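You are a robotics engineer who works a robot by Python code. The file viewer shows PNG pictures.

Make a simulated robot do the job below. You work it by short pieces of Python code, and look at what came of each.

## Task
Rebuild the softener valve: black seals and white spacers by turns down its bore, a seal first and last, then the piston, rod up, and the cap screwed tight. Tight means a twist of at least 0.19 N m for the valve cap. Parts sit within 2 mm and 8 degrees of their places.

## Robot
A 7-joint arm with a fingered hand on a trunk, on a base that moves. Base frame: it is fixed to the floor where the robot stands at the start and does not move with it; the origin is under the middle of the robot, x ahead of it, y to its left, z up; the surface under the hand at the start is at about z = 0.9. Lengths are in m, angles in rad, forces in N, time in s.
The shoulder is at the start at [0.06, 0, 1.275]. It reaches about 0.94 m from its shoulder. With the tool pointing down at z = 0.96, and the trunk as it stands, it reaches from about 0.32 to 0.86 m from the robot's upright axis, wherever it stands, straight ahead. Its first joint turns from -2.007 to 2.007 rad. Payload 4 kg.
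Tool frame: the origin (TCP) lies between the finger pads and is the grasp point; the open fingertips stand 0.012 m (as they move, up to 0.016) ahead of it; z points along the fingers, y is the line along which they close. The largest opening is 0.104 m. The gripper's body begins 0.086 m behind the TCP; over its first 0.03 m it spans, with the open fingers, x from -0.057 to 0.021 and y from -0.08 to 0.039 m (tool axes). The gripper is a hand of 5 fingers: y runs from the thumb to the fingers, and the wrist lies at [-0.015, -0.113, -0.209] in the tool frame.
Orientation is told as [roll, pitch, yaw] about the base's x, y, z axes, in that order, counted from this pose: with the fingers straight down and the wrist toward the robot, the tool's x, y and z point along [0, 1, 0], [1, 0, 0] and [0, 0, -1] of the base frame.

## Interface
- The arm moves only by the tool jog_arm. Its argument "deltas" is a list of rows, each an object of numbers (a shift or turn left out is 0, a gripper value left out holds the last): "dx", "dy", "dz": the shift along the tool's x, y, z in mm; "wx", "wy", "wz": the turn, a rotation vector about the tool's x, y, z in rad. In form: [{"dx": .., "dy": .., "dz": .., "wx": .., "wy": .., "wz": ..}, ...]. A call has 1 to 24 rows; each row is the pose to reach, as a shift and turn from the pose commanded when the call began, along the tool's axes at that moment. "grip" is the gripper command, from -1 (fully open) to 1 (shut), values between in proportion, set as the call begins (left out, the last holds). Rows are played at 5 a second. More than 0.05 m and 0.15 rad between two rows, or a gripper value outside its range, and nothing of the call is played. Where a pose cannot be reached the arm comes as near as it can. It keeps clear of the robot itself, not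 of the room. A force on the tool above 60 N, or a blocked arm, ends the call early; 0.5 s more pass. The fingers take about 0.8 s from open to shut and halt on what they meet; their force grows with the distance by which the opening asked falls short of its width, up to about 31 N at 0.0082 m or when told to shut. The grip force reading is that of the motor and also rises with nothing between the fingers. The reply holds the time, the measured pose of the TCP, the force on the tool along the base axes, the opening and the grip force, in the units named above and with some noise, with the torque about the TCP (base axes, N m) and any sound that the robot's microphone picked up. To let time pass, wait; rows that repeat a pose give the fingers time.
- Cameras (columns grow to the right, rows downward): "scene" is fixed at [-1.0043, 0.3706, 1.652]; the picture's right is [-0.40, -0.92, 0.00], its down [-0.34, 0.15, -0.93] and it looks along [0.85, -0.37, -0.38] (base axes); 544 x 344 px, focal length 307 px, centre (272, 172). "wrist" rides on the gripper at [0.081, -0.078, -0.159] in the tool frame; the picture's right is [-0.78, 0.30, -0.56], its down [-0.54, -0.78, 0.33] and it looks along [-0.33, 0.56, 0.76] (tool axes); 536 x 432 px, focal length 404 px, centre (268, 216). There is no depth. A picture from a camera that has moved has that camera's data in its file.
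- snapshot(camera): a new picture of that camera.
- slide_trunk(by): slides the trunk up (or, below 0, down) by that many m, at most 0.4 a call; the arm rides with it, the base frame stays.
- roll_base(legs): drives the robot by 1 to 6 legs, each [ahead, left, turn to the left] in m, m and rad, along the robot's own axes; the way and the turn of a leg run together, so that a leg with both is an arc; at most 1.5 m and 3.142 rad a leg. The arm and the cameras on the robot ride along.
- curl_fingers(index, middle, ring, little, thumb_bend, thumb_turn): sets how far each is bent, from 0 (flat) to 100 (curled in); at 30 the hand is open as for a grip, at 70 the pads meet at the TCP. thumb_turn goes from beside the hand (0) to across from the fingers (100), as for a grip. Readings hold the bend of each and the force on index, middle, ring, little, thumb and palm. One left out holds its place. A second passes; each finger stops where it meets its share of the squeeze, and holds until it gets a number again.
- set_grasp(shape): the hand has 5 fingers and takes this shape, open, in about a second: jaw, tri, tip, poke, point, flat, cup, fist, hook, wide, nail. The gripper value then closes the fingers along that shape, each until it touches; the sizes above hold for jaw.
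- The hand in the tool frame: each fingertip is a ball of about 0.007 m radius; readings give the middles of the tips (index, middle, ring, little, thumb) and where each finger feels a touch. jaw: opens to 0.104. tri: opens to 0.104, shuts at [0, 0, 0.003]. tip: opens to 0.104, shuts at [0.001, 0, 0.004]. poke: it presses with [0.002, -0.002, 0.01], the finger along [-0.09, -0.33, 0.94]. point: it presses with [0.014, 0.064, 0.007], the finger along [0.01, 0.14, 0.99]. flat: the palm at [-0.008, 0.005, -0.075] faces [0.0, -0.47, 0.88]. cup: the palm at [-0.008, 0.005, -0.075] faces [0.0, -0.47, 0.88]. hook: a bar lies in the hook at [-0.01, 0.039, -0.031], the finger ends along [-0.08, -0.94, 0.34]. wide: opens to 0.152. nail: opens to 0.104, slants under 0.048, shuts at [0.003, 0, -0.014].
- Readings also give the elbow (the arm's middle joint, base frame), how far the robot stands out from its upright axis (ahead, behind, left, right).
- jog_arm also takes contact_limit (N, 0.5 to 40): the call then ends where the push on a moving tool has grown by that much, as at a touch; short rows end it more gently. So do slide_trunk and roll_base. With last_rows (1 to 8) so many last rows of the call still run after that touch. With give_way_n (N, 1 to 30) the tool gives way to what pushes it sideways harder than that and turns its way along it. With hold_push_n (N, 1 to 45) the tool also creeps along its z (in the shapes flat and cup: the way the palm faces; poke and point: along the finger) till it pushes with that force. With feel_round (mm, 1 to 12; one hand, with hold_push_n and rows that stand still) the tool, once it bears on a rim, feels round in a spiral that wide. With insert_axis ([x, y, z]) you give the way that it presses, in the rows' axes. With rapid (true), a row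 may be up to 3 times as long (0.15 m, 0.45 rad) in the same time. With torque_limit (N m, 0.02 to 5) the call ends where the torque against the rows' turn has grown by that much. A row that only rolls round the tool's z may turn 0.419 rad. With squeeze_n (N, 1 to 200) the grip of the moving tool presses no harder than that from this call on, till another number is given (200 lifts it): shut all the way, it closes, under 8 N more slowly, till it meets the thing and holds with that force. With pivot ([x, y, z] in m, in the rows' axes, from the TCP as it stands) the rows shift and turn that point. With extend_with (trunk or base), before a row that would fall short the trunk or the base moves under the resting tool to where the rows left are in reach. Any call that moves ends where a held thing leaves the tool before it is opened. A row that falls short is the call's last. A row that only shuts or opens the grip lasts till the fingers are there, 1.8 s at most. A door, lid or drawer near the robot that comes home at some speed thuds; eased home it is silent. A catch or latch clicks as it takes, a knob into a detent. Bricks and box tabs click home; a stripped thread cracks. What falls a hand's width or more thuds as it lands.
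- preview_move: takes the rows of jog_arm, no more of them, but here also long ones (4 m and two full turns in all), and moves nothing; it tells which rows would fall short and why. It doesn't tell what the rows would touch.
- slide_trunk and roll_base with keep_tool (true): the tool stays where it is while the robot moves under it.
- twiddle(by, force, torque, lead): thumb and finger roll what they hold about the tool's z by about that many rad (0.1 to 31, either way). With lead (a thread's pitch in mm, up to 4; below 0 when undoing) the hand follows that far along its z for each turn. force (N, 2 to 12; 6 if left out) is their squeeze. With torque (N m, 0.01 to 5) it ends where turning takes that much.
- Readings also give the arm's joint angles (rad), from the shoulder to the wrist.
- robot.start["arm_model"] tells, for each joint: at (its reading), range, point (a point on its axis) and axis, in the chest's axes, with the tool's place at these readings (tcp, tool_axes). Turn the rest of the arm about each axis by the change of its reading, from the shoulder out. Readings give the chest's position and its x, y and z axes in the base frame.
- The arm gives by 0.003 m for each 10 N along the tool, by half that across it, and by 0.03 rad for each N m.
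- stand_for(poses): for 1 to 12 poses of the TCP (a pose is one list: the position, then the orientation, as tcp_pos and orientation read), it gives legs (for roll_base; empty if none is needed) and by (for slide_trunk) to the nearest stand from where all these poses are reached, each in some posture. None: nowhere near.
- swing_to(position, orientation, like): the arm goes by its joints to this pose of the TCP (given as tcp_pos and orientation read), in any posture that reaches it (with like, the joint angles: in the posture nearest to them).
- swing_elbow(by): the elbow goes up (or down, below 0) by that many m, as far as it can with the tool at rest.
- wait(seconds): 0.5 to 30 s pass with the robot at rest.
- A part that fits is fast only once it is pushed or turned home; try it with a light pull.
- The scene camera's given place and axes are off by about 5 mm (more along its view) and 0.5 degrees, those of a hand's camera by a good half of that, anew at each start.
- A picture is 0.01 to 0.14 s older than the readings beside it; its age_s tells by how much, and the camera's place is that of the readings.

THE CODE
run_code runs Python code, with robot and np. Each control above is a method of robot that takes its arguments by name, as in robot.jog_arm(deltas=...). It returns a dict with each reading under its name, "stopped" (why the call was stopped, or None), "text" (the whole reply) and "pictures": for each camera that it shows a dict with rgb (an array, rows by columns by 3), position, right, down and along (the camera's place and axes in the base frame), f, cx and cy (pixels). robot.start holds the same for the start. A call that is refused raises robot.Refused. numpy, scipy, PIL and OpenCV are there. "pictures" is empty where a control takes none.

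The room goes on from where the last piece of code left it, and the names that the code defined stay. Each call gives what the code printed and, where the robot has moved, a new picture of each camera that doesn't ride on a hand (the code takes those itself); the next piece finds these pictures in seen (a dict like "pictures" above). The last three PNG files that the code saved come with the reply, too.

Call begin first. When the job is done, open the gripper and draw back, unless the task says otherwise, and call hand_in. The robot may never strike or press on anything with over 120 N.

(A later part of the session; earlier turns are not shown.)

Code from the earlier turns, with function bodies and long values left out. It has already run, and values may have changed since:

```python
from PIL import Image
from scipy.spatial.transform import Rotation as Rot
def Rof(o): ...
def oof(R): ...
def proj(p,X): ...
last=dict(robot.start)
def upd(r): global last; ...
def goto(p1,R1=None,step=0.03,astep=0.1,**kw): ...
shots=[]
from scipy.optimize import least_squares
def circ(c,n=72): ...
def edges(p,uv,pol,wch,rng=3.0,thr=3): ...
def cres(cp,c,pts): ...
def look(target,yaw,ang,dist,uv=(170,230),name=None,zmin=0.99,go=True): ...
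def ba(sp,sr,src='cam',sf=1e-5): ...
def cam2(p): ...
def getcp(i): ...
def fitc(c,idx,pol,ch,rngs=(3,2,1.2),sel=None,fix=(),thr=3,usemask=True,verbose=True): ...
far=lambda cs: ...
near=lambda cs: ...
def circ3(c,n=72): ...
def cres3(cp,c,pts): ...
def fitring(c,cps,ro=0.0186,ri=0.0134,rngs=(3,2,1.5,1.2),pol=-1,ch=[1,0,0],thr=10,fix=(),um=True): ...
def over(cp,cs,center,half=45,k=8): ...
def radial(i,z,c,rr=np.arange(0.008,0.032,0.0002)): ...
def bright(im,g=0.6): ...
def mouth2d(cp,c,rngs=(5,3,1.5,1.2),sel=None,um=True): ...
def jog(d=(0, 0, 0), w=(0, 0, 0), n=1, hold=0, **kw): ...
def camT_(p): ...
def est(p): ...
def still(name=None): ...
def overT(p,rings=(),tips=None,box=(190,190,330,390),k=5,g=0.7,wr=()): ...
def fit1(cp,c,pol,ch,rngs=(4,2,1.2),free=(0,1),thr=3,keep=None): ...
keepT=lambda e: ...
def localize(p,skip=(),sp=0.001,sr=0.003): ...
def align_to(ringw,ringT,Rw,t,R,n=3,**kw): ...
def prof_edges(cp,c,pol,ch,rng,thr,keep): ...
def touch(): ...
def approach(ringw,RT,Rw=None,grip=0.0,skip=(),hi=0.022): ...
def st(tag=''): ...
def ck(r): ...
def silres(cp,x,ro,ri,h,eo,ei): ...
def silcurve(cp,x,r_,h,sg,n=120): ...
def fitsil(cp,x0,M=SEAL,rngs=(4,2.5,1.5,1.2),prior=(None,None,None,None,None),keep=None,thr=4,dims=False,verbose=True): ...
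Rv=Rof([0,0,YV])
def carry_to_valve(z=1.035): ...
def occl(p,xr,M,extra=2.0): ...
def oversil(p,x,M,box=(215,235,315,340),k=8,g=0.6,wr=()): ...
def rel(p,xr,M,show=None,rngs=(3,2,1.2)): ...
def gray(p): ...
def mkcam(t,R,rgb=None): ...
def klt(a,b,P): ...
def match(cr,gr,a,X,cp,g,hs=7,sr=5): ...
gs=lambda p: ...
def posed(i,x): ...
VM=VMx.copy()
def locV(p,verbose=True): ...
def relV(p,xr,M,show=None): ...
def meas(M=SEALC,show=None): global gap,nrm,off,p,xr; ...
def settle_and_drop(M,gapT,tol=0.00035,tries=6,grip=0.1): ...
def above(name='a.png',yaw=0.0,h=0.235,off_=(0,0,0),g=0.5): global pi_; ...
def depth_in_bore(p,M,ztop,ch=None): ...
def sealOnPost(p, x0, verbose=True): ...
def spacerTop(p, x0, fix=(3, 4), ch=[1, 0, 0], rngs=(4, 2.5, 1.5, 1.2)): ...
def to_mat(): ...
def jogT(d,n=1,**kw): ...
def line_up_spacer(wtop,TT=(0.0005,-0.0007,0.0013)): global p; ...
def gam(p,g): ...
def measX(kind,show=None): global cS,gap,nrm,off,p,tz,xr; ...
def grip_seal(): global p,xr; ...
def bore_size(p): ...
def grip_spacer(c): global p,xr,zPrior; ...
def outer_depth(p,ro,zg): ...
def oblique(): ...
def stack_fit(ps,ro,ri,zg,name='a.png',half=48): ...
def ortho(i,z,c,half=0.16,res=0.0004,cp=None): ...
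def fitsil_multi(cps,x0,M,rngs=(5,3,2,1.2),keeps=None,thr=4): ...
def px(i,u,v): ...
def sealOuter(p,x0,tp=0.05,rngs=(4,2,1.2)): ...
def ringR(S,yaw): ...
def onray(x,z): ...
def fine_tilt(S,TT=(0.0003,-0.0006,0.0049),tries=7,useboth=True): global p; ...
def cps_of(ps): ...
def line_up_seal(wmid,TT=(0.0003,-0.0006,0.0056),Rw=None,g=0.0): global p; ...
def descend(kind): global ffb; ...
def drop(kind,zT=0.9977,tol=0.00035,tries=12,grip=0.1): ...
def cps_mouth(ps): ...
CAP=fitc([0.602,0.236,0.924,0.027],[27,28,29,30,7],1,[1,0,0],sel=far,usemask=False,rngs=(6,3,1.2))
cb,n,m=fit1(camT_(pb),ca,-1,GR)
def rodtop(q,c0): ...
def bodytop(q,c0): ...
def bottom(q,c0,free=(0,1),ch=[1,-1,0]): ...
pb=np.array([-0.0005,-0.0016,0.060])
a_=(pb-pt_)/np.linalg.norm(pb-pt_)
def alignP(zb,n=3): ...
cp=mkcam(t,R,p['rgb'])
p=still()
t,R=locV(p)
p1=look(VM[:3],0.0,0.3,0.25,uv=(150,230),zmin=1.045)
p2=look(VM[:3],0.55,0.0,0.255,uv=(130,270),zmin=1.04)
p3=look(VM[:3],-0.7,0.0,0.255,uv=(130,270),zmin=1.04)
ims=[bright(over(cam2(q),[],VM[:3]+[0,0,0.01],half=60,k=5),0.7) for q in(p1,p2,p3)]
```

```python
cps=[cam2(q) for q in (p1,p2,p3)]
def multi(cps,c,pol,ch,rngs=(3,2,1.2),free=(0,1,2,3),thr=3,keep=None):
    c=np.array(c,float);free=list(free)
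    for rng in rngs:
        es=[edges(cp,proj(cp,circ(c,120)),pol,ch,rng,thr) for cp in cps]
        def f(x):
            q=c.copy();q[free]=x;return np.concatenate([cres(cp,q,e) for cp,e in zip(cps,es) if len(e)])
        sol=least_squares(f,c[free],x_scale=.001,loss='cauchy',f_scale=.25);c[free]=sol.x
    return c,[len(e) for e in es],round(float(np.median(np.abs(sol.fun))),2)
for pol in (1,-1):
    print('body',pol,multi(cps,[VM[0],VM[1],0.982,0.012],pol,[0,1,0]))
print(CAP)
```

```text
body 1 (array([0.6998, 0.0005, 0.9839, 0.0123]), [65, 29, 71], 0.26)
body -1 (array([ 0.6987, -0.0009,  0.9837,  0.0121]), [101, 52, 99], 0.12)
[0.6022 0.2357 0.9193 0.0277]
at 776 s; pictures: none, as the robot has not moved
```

```python
import types
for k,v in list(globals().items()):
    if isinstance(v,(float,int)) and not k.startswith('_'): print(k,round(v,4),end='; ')
print()
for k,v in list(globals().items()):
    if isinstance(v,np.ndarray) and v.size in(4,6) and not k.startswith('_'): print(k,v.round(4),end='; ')
print()
L=[]
for i,q in enumerate(shots):
    cp=cam2(q);d=cp['position']-VM[:3]
    if np.linalg.norm(d[:2])<0.06 and d[2]<0.4: L.append((i,d.round(3).tolist()))
print(L)
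```

```text
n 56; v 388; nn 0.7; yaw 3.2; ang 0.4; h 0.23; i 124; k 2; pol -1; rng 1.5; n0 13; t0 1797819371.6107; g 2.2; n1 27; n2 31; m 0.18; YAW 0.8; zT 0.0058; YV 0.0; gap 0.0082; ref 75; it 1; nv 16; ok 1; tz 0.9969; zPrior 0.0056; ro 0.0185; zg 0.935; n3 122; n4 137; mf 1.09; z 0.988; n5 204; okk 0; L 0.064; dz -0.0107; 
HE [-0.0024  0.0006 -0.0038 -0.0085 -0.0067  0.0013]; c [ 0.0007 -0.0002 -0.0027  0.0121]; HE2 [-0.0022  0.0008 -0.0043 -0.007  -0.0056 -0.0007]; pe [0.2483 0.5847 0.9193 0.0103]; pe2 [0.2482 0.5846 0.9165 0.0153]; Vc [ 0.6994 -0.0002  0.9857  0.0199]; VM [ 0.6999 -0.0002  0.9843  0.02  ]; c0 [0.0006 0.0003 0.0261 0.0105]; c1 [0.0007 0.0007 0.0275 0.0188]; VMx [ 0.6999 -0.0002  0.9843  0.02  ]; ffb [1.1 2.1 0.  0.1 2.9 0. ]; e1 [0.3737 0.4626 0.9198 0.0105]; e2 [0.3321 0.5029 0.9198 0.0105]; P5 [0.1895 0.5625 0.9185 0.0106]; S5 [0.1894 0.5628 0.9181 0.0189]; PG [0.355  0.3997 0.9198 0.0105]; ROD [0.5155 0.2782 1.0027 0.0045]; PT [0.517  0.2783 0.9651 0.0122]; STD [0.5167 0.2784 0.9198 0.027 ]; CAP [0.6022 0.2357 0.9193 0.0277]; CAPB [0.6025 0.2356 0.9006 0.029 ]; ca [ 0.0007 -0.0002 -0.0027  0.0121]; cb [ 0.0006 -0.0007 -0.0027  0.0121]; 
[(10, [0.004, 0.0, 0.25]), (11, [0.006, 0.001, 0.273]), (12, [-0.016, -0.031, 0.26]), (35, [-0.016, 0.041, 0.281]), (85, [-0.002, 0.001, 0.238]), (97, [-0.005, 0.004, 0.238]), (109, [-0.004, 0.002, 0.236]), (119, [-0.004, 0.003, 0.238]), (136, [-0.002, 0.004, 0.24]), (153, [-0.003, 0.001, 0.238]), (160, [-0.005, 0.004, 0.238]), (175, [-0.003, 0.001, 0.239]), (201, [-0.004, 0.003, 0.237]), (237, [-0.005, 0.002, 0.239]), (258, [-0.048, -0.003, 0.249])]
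at 776 s; pictures: none, as the robot has not moved
```

```python
ims=[]
for i in (10,11,12,35,85,97):
    cp=cam2(shots[i])
    ims.append(bright(over(cp,[[VM[0],VM[1],0.9195,0.019]],VM[:3]-[0,0,0.02],half=50,k=5),0.45))
Image.fromarray(np.concatenate([np.concatenate(ims[:3],1),np.concatenate(ims[3:],1)],0)).save('b.png')
```

```text
at 776 s; pictures: b.png
```

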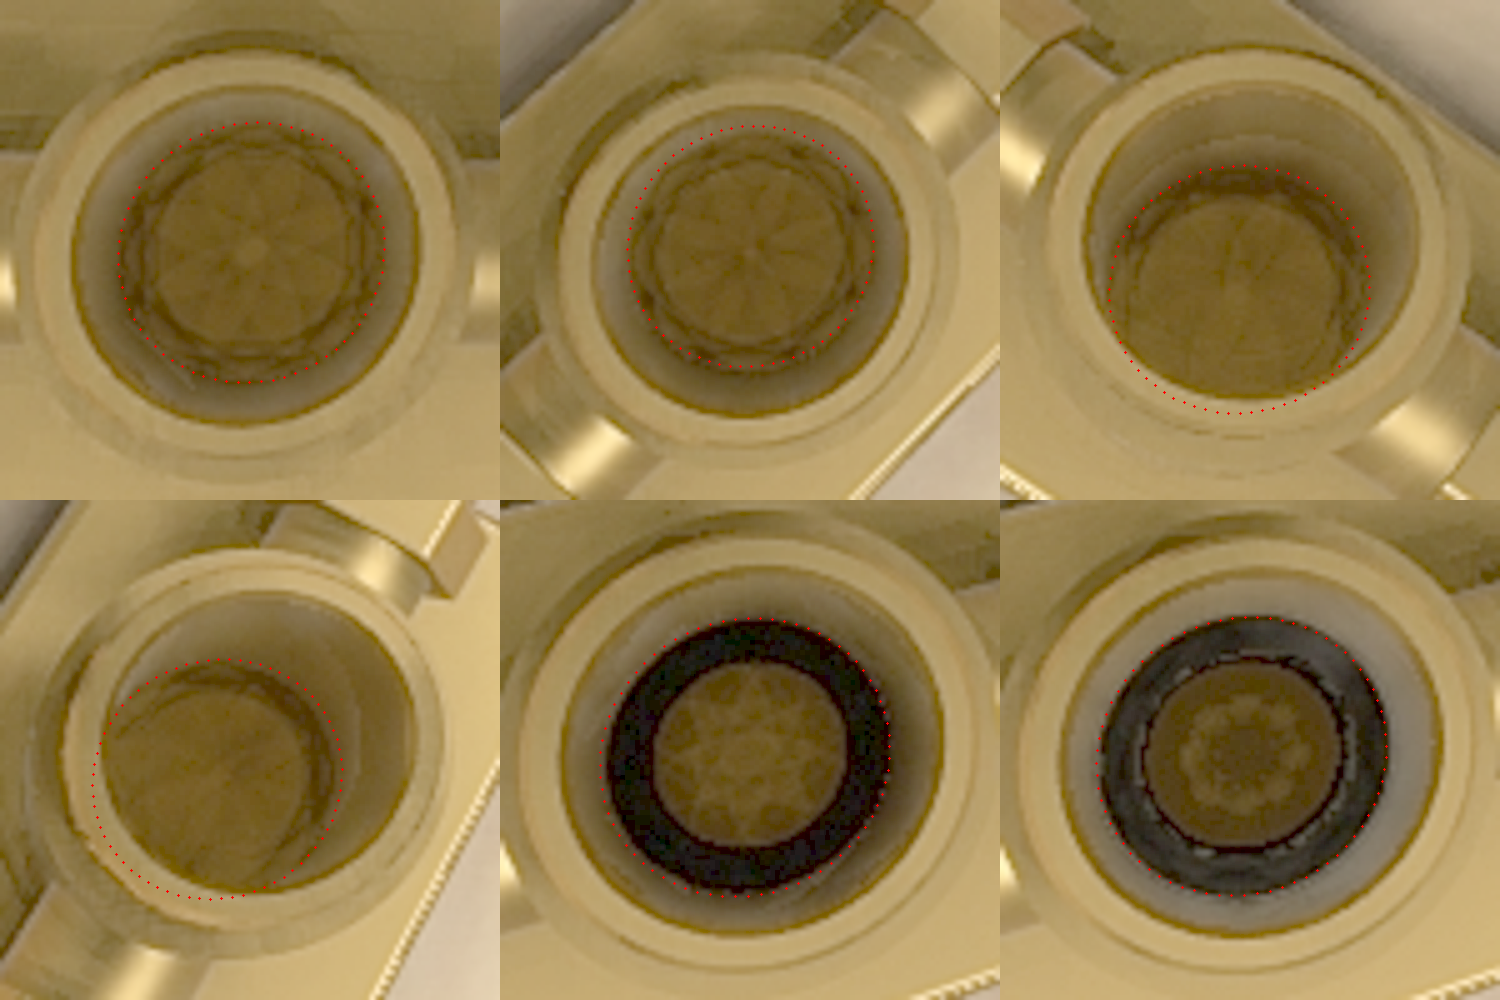

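```python
ck(goto([0.697,-0.003,1.07],Rv))
upd(robot.set_grasp(shape='poke'));upd(robot.wait(seconds=1.0));print(last['fingertips'])
tip=np.array(last['fingertips'][0])
ck(goto(np.array([VM[0],VM[1],1.020+0.007+0.010])-Rv@tip,Rv,step=0.01))
p=still('a.png');t,R=locV(p);tip=np.array(last['fingertips'][0]);print(tip,t+R@tip)
```

```text
[[0.0029, -0.0001, 0.0031], [-0.0096, -0.0029, -0.0464], [-0.0244, -0.0069, -0.0546], [-0.0373, -0.0086, -0.0622], [0.0054, -0.0028, -0.0411]]
shot 261
locV n 65 dx [-0.2  0.4  1.  -0.9 -1.2  0.1] med 0.08
[ 0.0029 -0.0001  0.0031] [ 0.7001 -0.0004  1.0374]
at 783 s; pictures: scene, a.png
```

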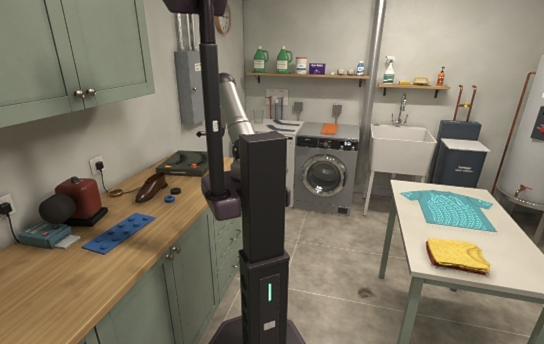

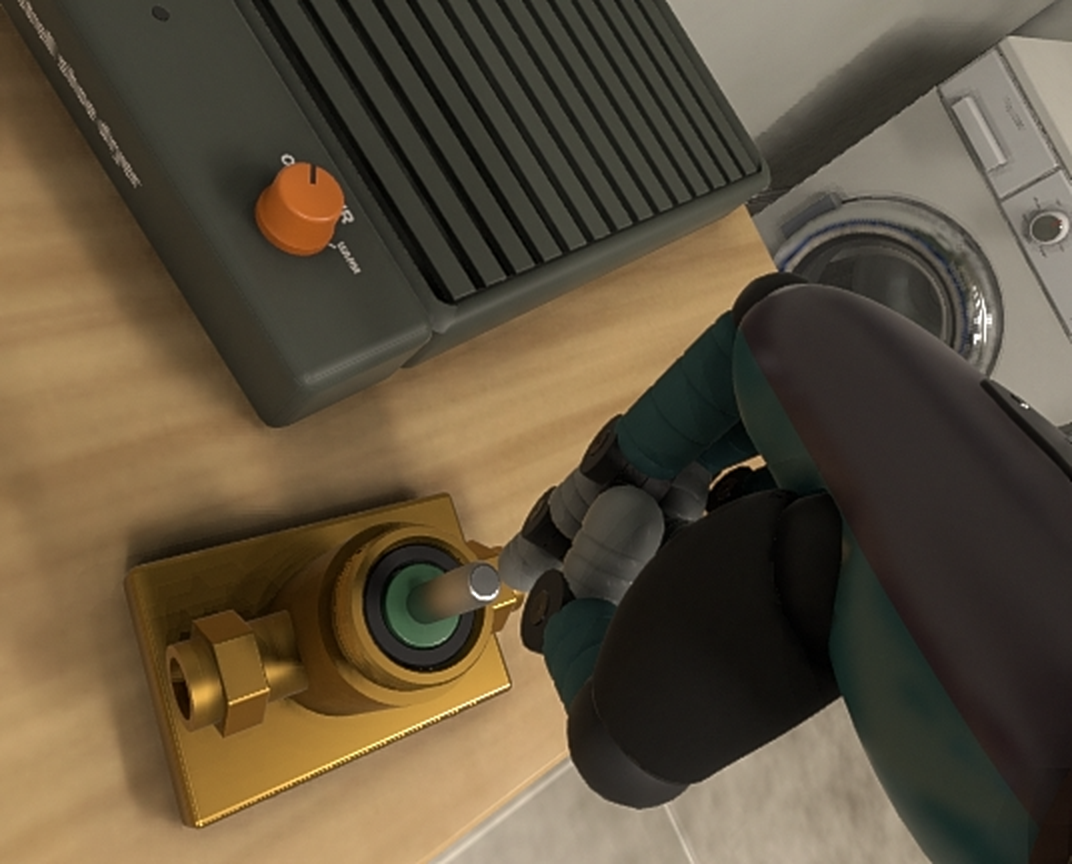

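```python
pA=p;tA,RA=t,R
r=jog([0,0,-0.016],n=20,contact_limit=5)
p=still();st('press');t,R=locV(p);tip=np.array(last['fingertips'][0]);print('tip bottom',t+R@tip-[0,0,0.007])
im1=overT(p,box=(170,230,310,370),k=5)
ck(jog([0,0,tA[2]-t[2]],n=4))
p=still();t,R=locV(p)
def rodz(p,t,R):
    cp=mkcam(t,R,p['rgb']);u=proj(cp,[VM[0],VM[1],1.019])
    return cp,fit1(cp,[VM[0],VM[1],0.9832,0.012],-1,[-1,1,0],rngs=(2.5,1.5,1.2),free=(0,1),thr=2)
for q in ((pA,tA,RA),(p,t,R)): print(rodz(*q)[1])
ims=[bright(over(mkcam(tt,RR,q['rgb']),[[VM[0],VM[1],1.019,0.0055]],[VM[0],VM[1],1.0],half=70,k=5),0.7) for q,tt,RR in((pA,tA,RA),(p,t,R))]
Image.fromarray(np.concatenate([ims[0],im1,ims[1]],1)).save('b.png')
```

```text
STOPPED stopped in row 20: the force on the tool changed by as much as was asked; the commanded pose now lies on the row's line, as far along as the tool got
shot 262
press 788.0 z 1.0295 w 0.0 ff [1.9, 0.0, 0.1] mF  [-0.47, -0.13, 2.9] touch  [[0.0016, 0.0034, 0.009], -, -, -, -] tips [[0.0023, 0.005, 0.0047], [-0.0096, -0.0029, -0.0464], [0.0054, -0.0028, -0.0411]]
locV n 65 dx [-0.4  0.4 -0.3 -0.4 -0.5  0.5] med 0.07
tip bottom [ 0.7055 -0.0018  1.0175]
shot 263
locV n 64 dx [ 0.1 -0.   0.  -1.  -0.5  0.5] med 0.09
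(array([0.6995, 0.    , 0.9832, 0.012 ]), 51, 0.16)
(array([ 0.6993, -0.0001,  0.9832,  0.012 ]), 54, 0.09)
at 790 s; pictures: scene
```

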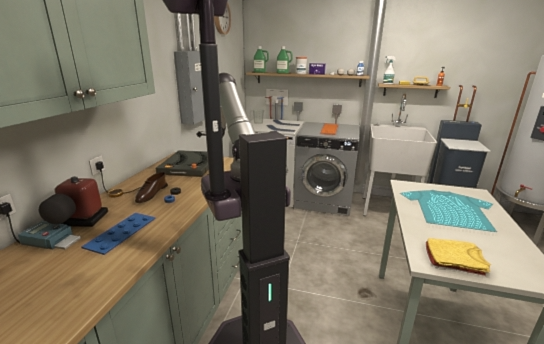

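```python
Image.fromarray(np.concatenate([ims[0],im1,ims[1]],1)).save('c.png')
ck(goto([0.69,0.0,1.08],Rv))
upd(robot.set_grasp(shape='jaw'));upd(robot.wait(seconds=0.6));print(last['fingertips'],last['width'])
ck(goto([0.60,0.2,1.08],Rof([0,0,0.3])))
p4=look(CAP[:3],0.3,0.3,0.22,uv=(150,230),zmin=0.97,name='a.png')
Image.fromarray(bright(over(cam2(p4),[CAP],CAP[:3],half=75,k=6),0.45)).save('b.png')
```

```text
[[0.006, 0.0549, 0.0036], [-0.011, 0.0587, 0.0037], [-0.0285, 0.0602, -0.0003], [-0.0431, 0.0572, -0.0189], [0.0005, -0.0605, 0.0007]] 0.0965
Traceback (most recent call last):
  File "code106", line 5, in <module>
    p4=look(CAP[:3],0.3,0.3,0.22,uv=(150,230),zmin=0.97,name='a.png')
  File "code12", line 10, in look
    assert pt[2]>zmin,pt
           ^^^^^^^^^^
AssertionError: [0.614  0.1767 0.9518]
at 795 s; pictures: scene
```

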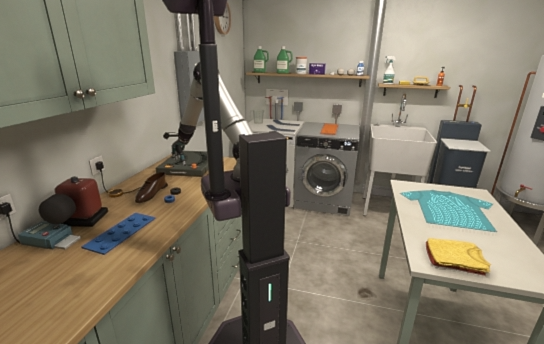

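```python
p4=look(CAP[:3],0.3,0.3,0.25,uv=(150,230),zmin=0.97,name='a.png')
Image.fromarray(bright(over(cam2(p4),[CAP],CAP[:3],half=75,k=6),0.45)).save('b.png')
Image.fromarray(np.concatenate([ims[0],im1,ims[1]],1)).save('d.png')
```

```text
t 798.5 pos [0.6086, 0.1742, 0.9817] ori [0.148, 0.254, 0.321] F [-0.2, 0.1, -0.1] M [0.01, -0.01, 0.0] w 0.0964 gf 0.1 ff [0.1, 0.0, 0.1, 0.0, 0.0, 0.0] stop None
shot 264
at 799 s; pictures: scene, a.png, b.png
```

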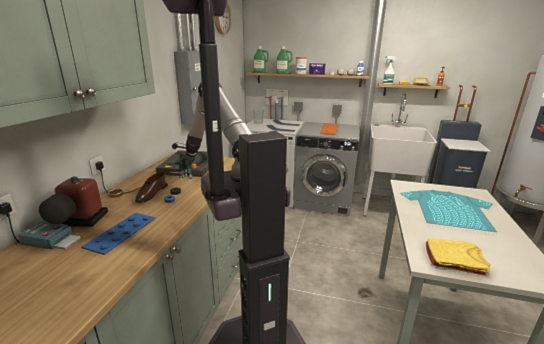

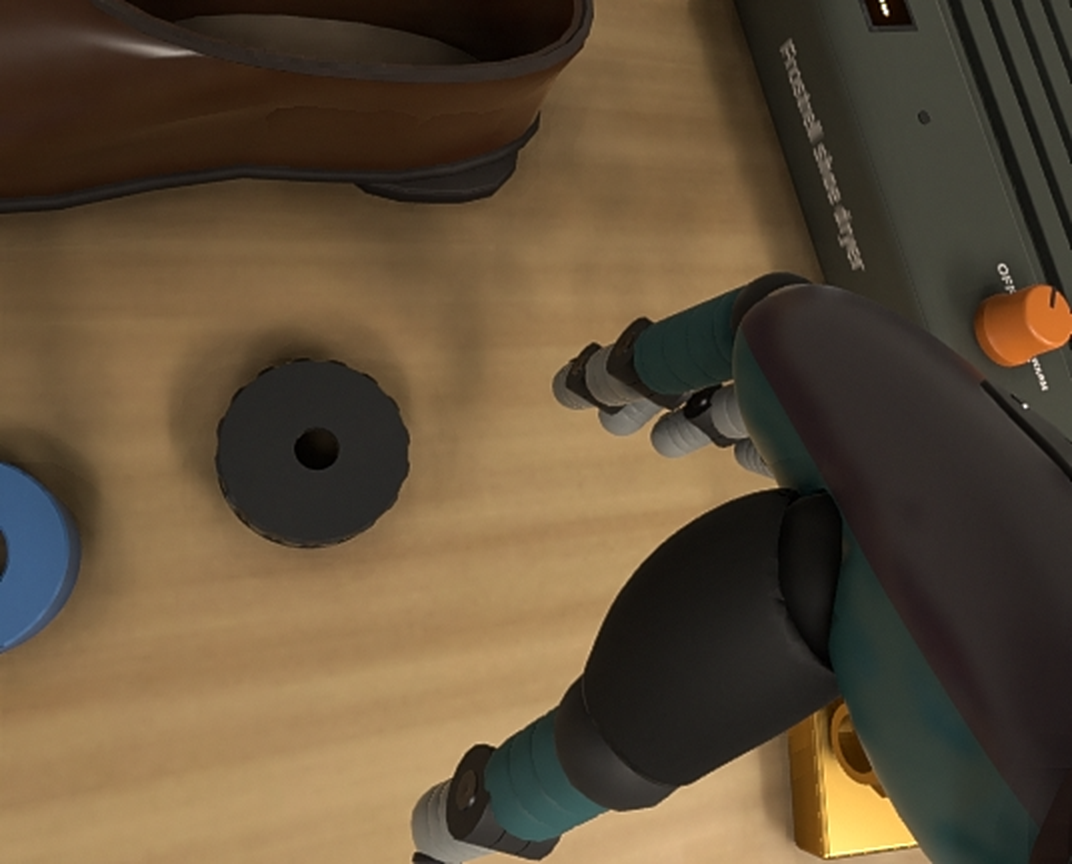

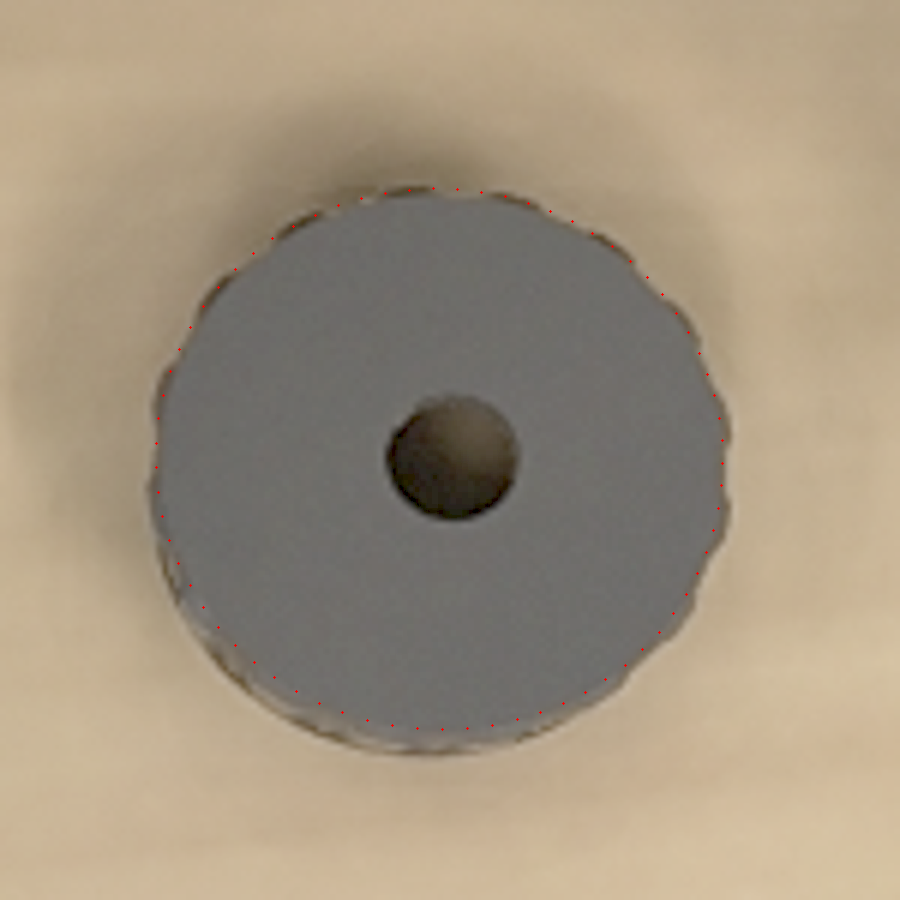

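View /tmp/d.png

```text
The path /tmp/d.png does not exist. Please provide a valid path.
```

```python
import os
print(os.getcwd(),np.concatenate([ims[0],im1,ims[1]],1).shape)
Image.fromarray(np.concatenate([ims[0],ims[1]],1)).save('d.png')
Image.fromarray(im1).save('e.png')
for j in robot.start['arm_model']['joints'] if 'joints' in robot.start['arm_model'] else []: print(j)
print(robot.start['arm_model'])
```

```text
/workdir/runs/start0 (700, 2100, 3)
{'at': [-0.28257, 0.37018, -0.40579, 1.75336, 0.42708, 0.42638, -0.3838], 'range': [[-1.95477, 1.95477], [-0.31416, 2.70526], [-2.56563, 2.56563], [0.03491, 2.6529], [-2.86234, 2.86234], [-2.00713, 2.00713], [-3.00197, 3.00197]], 'point': [[0.0584, -0.0008, -0.0998], [0.0583, -0.0009, 0.0002], [0.0946, 0.0096, 0.0981], [0.1794, 0.0342, 0.3267], [0.2752, 0.0167, 0.2712], [0.4786, -0.0204, 0.1534], [0.5208, -0.0204, 0.0975]], 'axis': [[0.0014, 0.0007, -1.0], [-0.2788, 0.9603, 0.0003], [0.3462, 0.1002, 0.9328], [0.0974, 0.9851, -0.142], [0.8547, -0.1558, -0.4951], [0.2998, 0.9269, 0.2258], [0.603, -0.0007, -0.7977]], 'slides': [False, False, False, False, False, False, False], 'tcp': [0.5924, -0.0055, -0.0557], 'tool_axes': [[0.0012, 1.0, 0.0], [1.0, -0.0012, 0.0015], [0.0015, 0.0, -1.0]]}
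at 799 s; pictures: d.png, e.png
```

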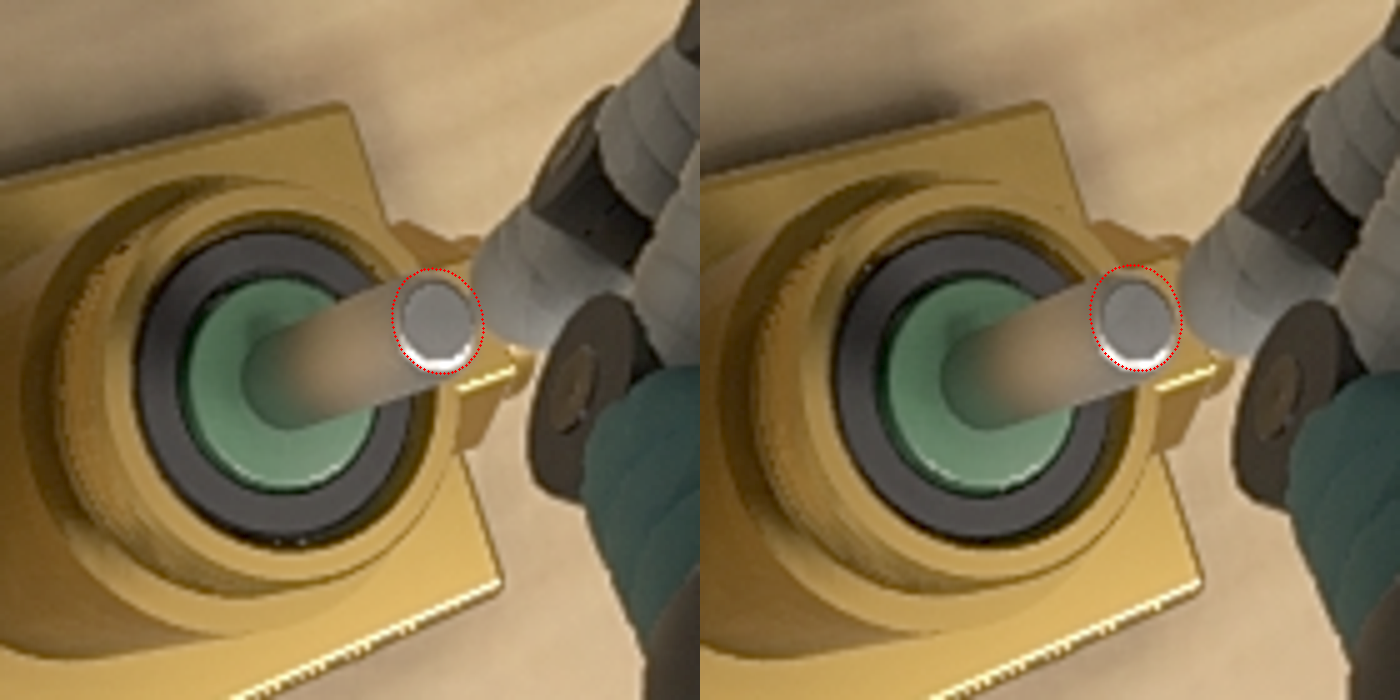

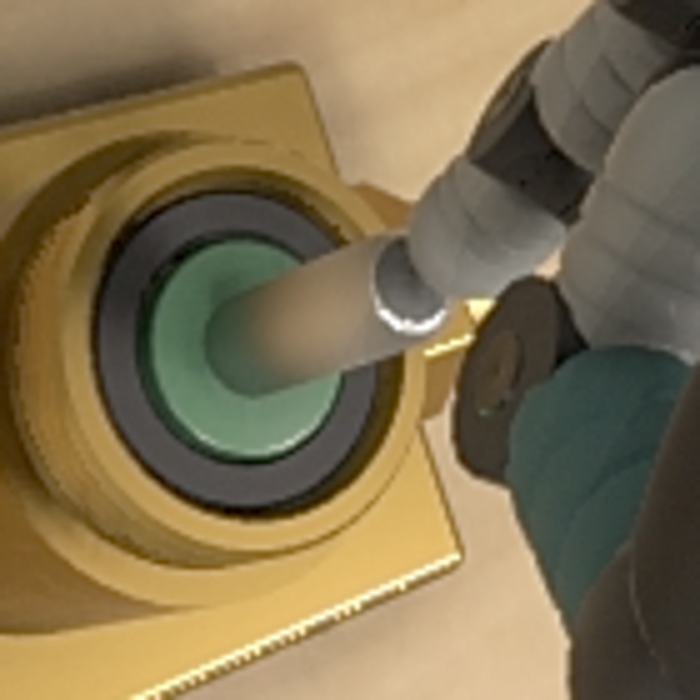

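```python
cp=cam2(p4)
print(fit1(cp,[CAP[0],CAP[1],0.9193,0.0062],1,[1/3]*3,rngs=(3,2,1.2),free=(0,1,3),thr=2))
Rc=Rof([0,0,0.3])
ck(goto([0.60,0.22,1.0],Rc))
upd(robot.set_grasp(shape='tri'))
upd(robot.jog_arm(deltas=[dict(dx=0)]*3,grip=-0.5));st('open')
ck(goto([CAP[0],CAP[1],0.945],Rc,step=0.015))
p=still('a.png');t,R=est(p);print(t,oof(R))
cT=np.r_[R.T@(CAP[:3]-t),0.0277];print(cT)
h=fit1(camT_(p),np.r_[cT[:3],0.0062],1,[1/3]*3,rngs=(3,2,1.2),free=(0,1,3),thr=2);print(h)
Image.fromarray(overT(p,rings=[cT,h[0]],box=(150,190,350,390),k=5,g=0.5)).save('b.png')
```

```text
(array([0.6021, 0.2352, 0.9193, 0.0065]), 117, 0.1)
open 804.4 z 0.9987 w 0.0792 ff [0.0, 0.0, 0.0] mF  [-0.01, -0.05, 0.02] touch None tips [[0.0082, 0.0466, 0.0032], [-0.0087, 0.0458, 0.0041], [-0.0001, -0.0472, 0.0027]]
shot 265
[0.6012 0.2351 0.9454] [-0.0056 -0.003   0.304 ]
[0.0005 0.001  0.0261 0.0277]
(array([0.0009, 0.0012, 0.0261, 0.0065]), 116, 0.1)
at 806 s; pictures: scene, a.png, b.png
```

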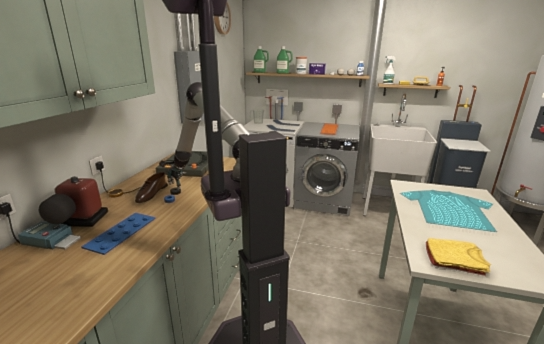

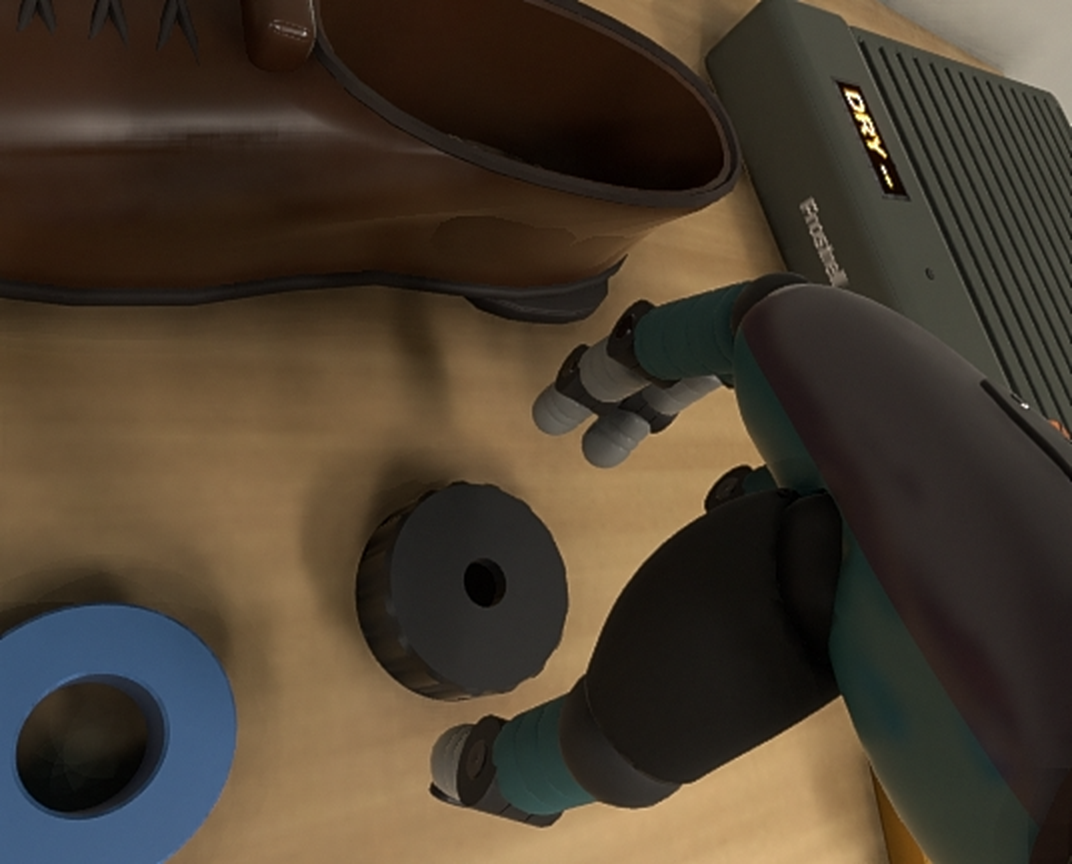

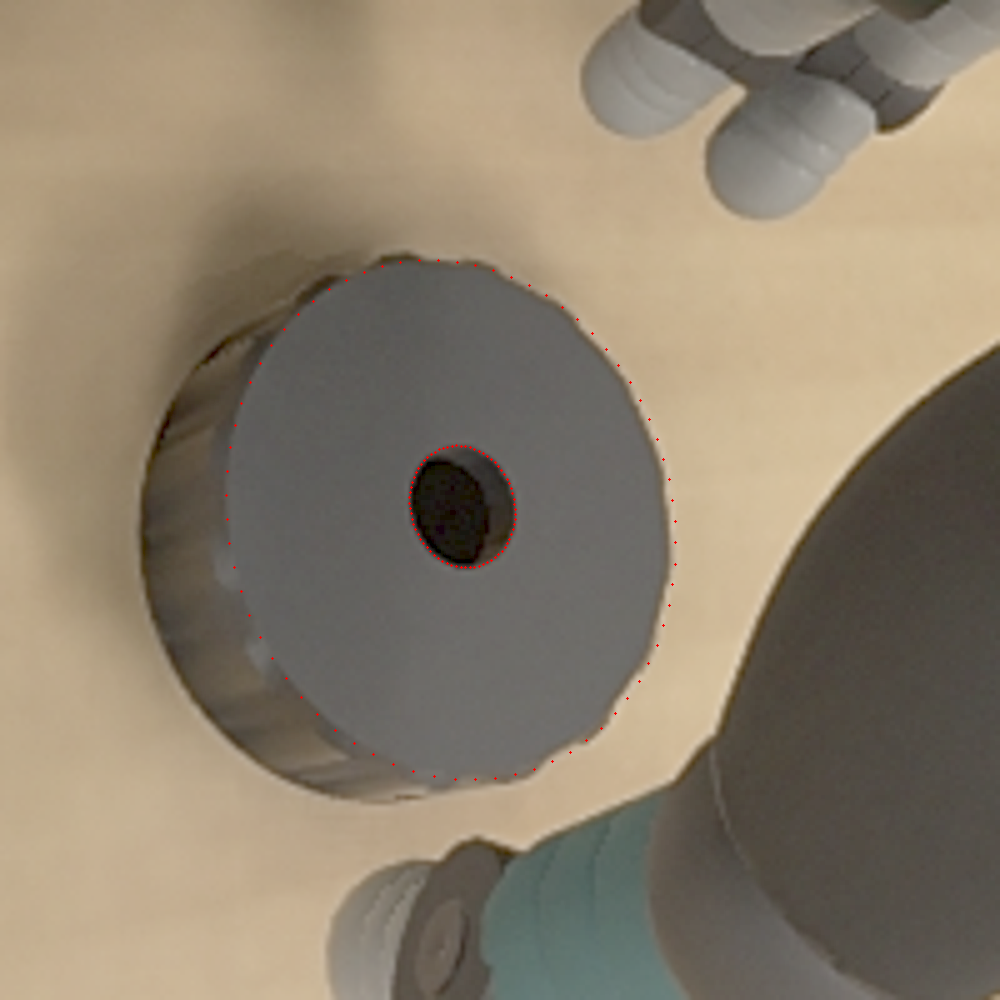

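```python
def hole(q,c0,free=(0,1)):
    return fit1(camT_(q),c0,1,[1/3]*3,rngs=(3,2,1.2),free=free,thr=2)
w=Rot.from_matrix(Rc@R.T).as_rotvec()
d=R@np.array([h[0][0],h[0][1],0]);d[2]=0.925-t[2]
ck(jog(d,w,n=6,hold=1,contact_limit=4))
p=still();t,R=est(p);h=hole(p,np.array([0,0,t[2]-0.9193,0.0065]));print(t,oof(R),h)
w=Rot.from_matrix(Rc@R.T).as_rotvec()
d=R@np.array([h[0][0],h[0][1]-0.0003,0]);d[2]=0.9155-t[2]
ck(jog(d,w,n=6,hold=1,contact_limit=3))
p=still();t,R=est(p);h=hole(p,np.array([0,0,t[2]-0.9193,0.0065]));print(t,oof(R),h);st('down')
pc0=p
Image.fromarray(overT(p,rings=[h[0],np.r_[h[0][:3],0.0277]],box=(170,190,370,390),k=5,g=0.5)).save('b.png')
```

```text
shot 266
[0.6036 0.2367 0.9254] [-0.0007  0.0035  0.295 ] (array([-0.0003, -0.0008,  0.0061,  0.0065]), 112, 0.12)
shot 267
[0.6025 0.2353 0.9156] [ 0.0045 -0.001   0.3055] (array([-0.    ,  0.0004, -0.0037,  0.0065]), 109, 0.2)
down 810.8 z 0.9149 w 0.0793 ff [0.0, 0.0, 0.0] mF  [0.05, 0.03, -0.21] touch None tips [[0.0082, 0.0466, 0.0032], [-0.0087, 0.0458, 0.0041], [-0.0001, -0.0472, 0.0027]]
at 811 s; pictures: scene, b.png
```

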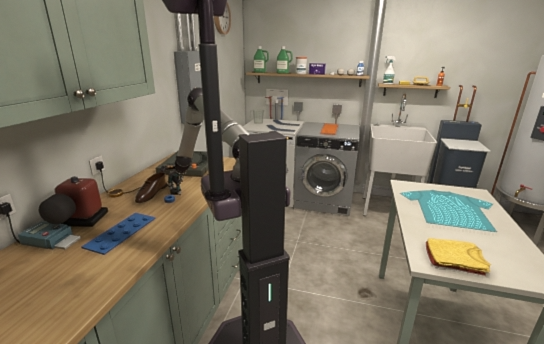

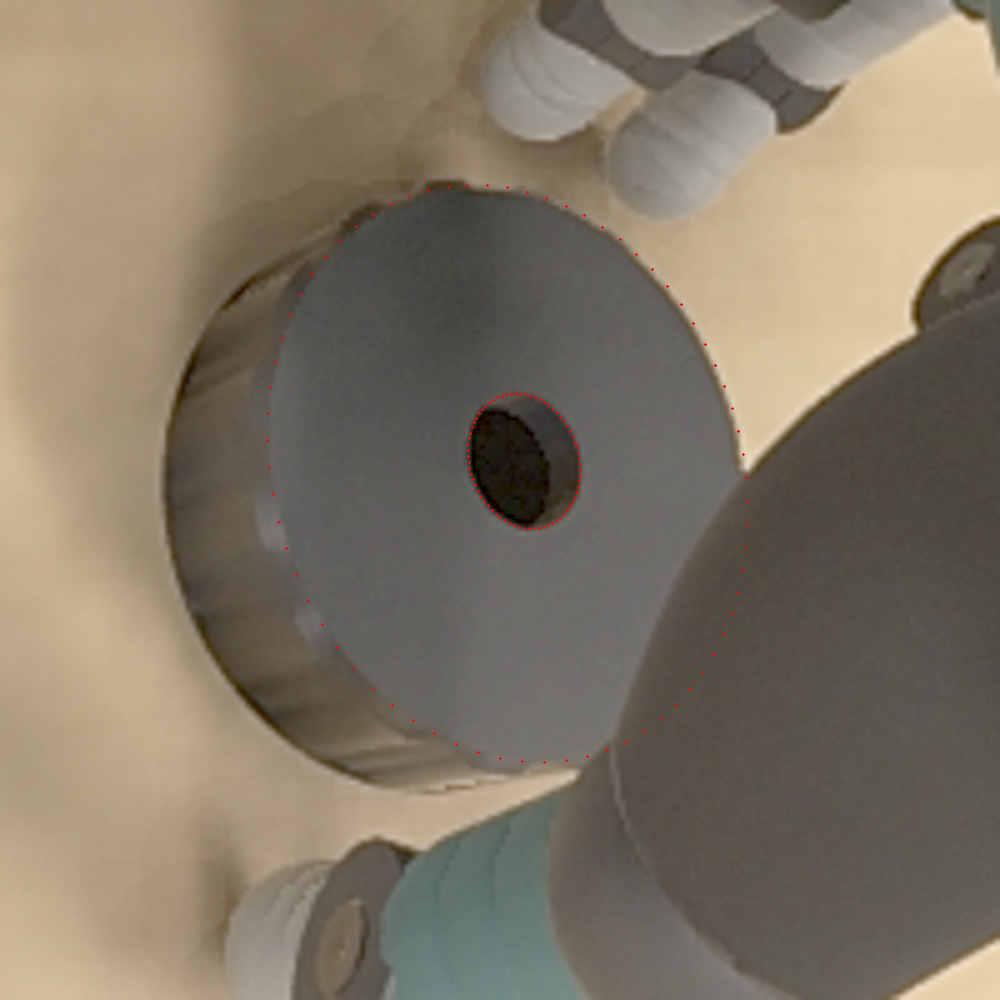

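```python
upd(robot.jog_arm(deltas=[dict(dx=0)]*3,grip=-0.2));st('near')
upd(robot.jog_arm(deltas=[dict(dx=0)]*6,grip=1,squeeze_n=12));st('shut')
p=still();st('shut');t,R=est(p);h=hole(p,np.array([0,0,t[2]-0.9193,0.0065]));print(t,oof(R),h)
pc1=p
Image.fromarray(overT(p,rings=[h[0],np.r_[h[0][:3],0.0277]],box=(170,190,370,390),k=5,g=0.5)).save('b.png')
```

```text
near 812.3 z 0.9149 w 0.0631 ff [0.0, 0.1, 0.0] mF  [-0.04, 0.07, -0.1] touch None tips [[0.0073, 0.0392, 0.0046], [-0.0085, 0.038, 0.0038], [-0.0005, -0.0387, 0.0026]]
shut 814.0 z 0.9148 w 0.0503 ff [5.5, 6.3, 11.8] mF  [0.08, -0.02, 0.06] touch  [[0.0082, 0.0273, 0.0042], [-0.0078, 0.0278, 0.0046], -, -, [0.0007, -0.029, 0.0033]] tips [[0.0085, 0.0324, 0.0036], [-0.0095, 0.032, 0.004], [-0.0003, -0.0339, 0.0029]]
shot 268
shut 814.5 z 0.9147 w 0.0503 ff [5.5, 6.4, 11.7] mF  [-0.24, 0.11, 0.31] touch  [[0.0075, 0.027, 0.0041], [-0.007, 0.0278, 0.0039], -, -, [0.0007, -0.0295, 0.0032]] tips [[0.0085, 0.0324, 0.0036], [-0.0095, 0.032, 0.004], [-0.0003, -0.0339, 0.0029]]
[0.6025 0.2352 0.9154] [ 0.0045 -0.001   0.3055] (array([-0.    ,  0.0001, -0.0039,  0.0065]), 110, 0.13)
at 815 s; pictures: scene, b.png
```

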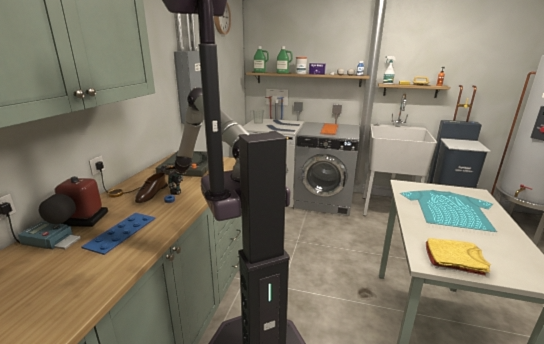

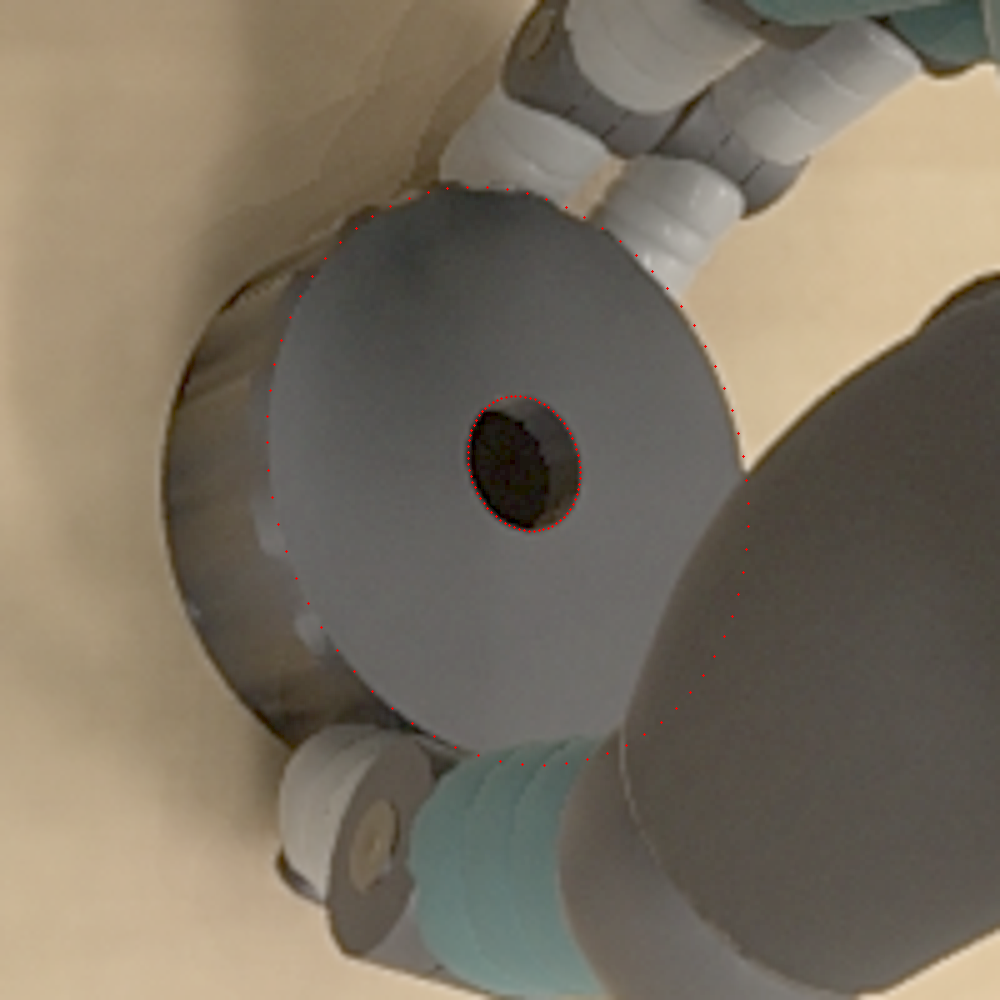

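```python
ck(jog([0,0,0.024],n=6))
p=still();st('lift');h=hole(p,np.array([0,0,-0.0039,0.0065]));print(h)
assert last['width']>0.045
ck(goto([0.60,0.225,1.06],step=0.02))
ck(goto([VM[0],VM[1],1.06],Rv,step=0.02,astep=0.05))
ck(goto([VM[0],VM[1],1.045],Rv,step=0.007))
p=still('a.png');st('over');h=hole(p,np.array([0,0,-0.0039,0.0065]));print(h)
t,R=locV(p);print(t,oof(R))
pc2=p
Image.fromarray(np.concatenate([overT(q,rings=[h[0],np.r_[h[0][:3],0.0277],np.r_[h[0][:2],0.0146,0.0285]],box=(170,190,370,390),k=4,g=0.5) for q in (pc1,pc2)],1)).save('b.png')
```

```text
shot 269
lift 816.9 z 0.9393 w 0.0503 ff [5.5, 6.3, 11.7] mF  [-0.2, 0.21, -0.29] touch  [[0.0077, 0.0272, 0.0029], [-0.0087, 0.029, 0.0034], -, -, [-0.0003, -0.0289, 0.0026]] tips [[0.0085, 0.0324, 0.0036], [-0.0095, 0.032, 0.004], [-0.0003, -0.0339, 0.0029]]
(array([-0.0001,  0.0002, -0.0039,  0.0065]), 55, 0.12)
shot 270
over 823.6 z 1.0463 w 0.0503 ff [5.4, 6.3, 11.4] mF  [0.02, 0.24, -0.09] touch  [[0.0088, 0.0273, 0.0045], [-0.0079, 0.0286, 0.0043], -, -, [0.0005, -0.0289, 0.0034]] tips [[0.0085, 0.0324, 0.0036], [-0.0095, 0.032, 0.004], [-0.0002, -0.0344, 0.0033]]
(array([-0.0001,  0.0002, -0.0039,  0.0065]), 47, 0.1)
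locV n 65 dx [ 0.2 -0.5 -0.4 -1.2 -0.2  0.7] med 0.08
[0.6994 0.0003 1.0455] [-0.0035 -0.0024 -0.0045]
at 824 s; pictures: scene, a.png, b.png
```

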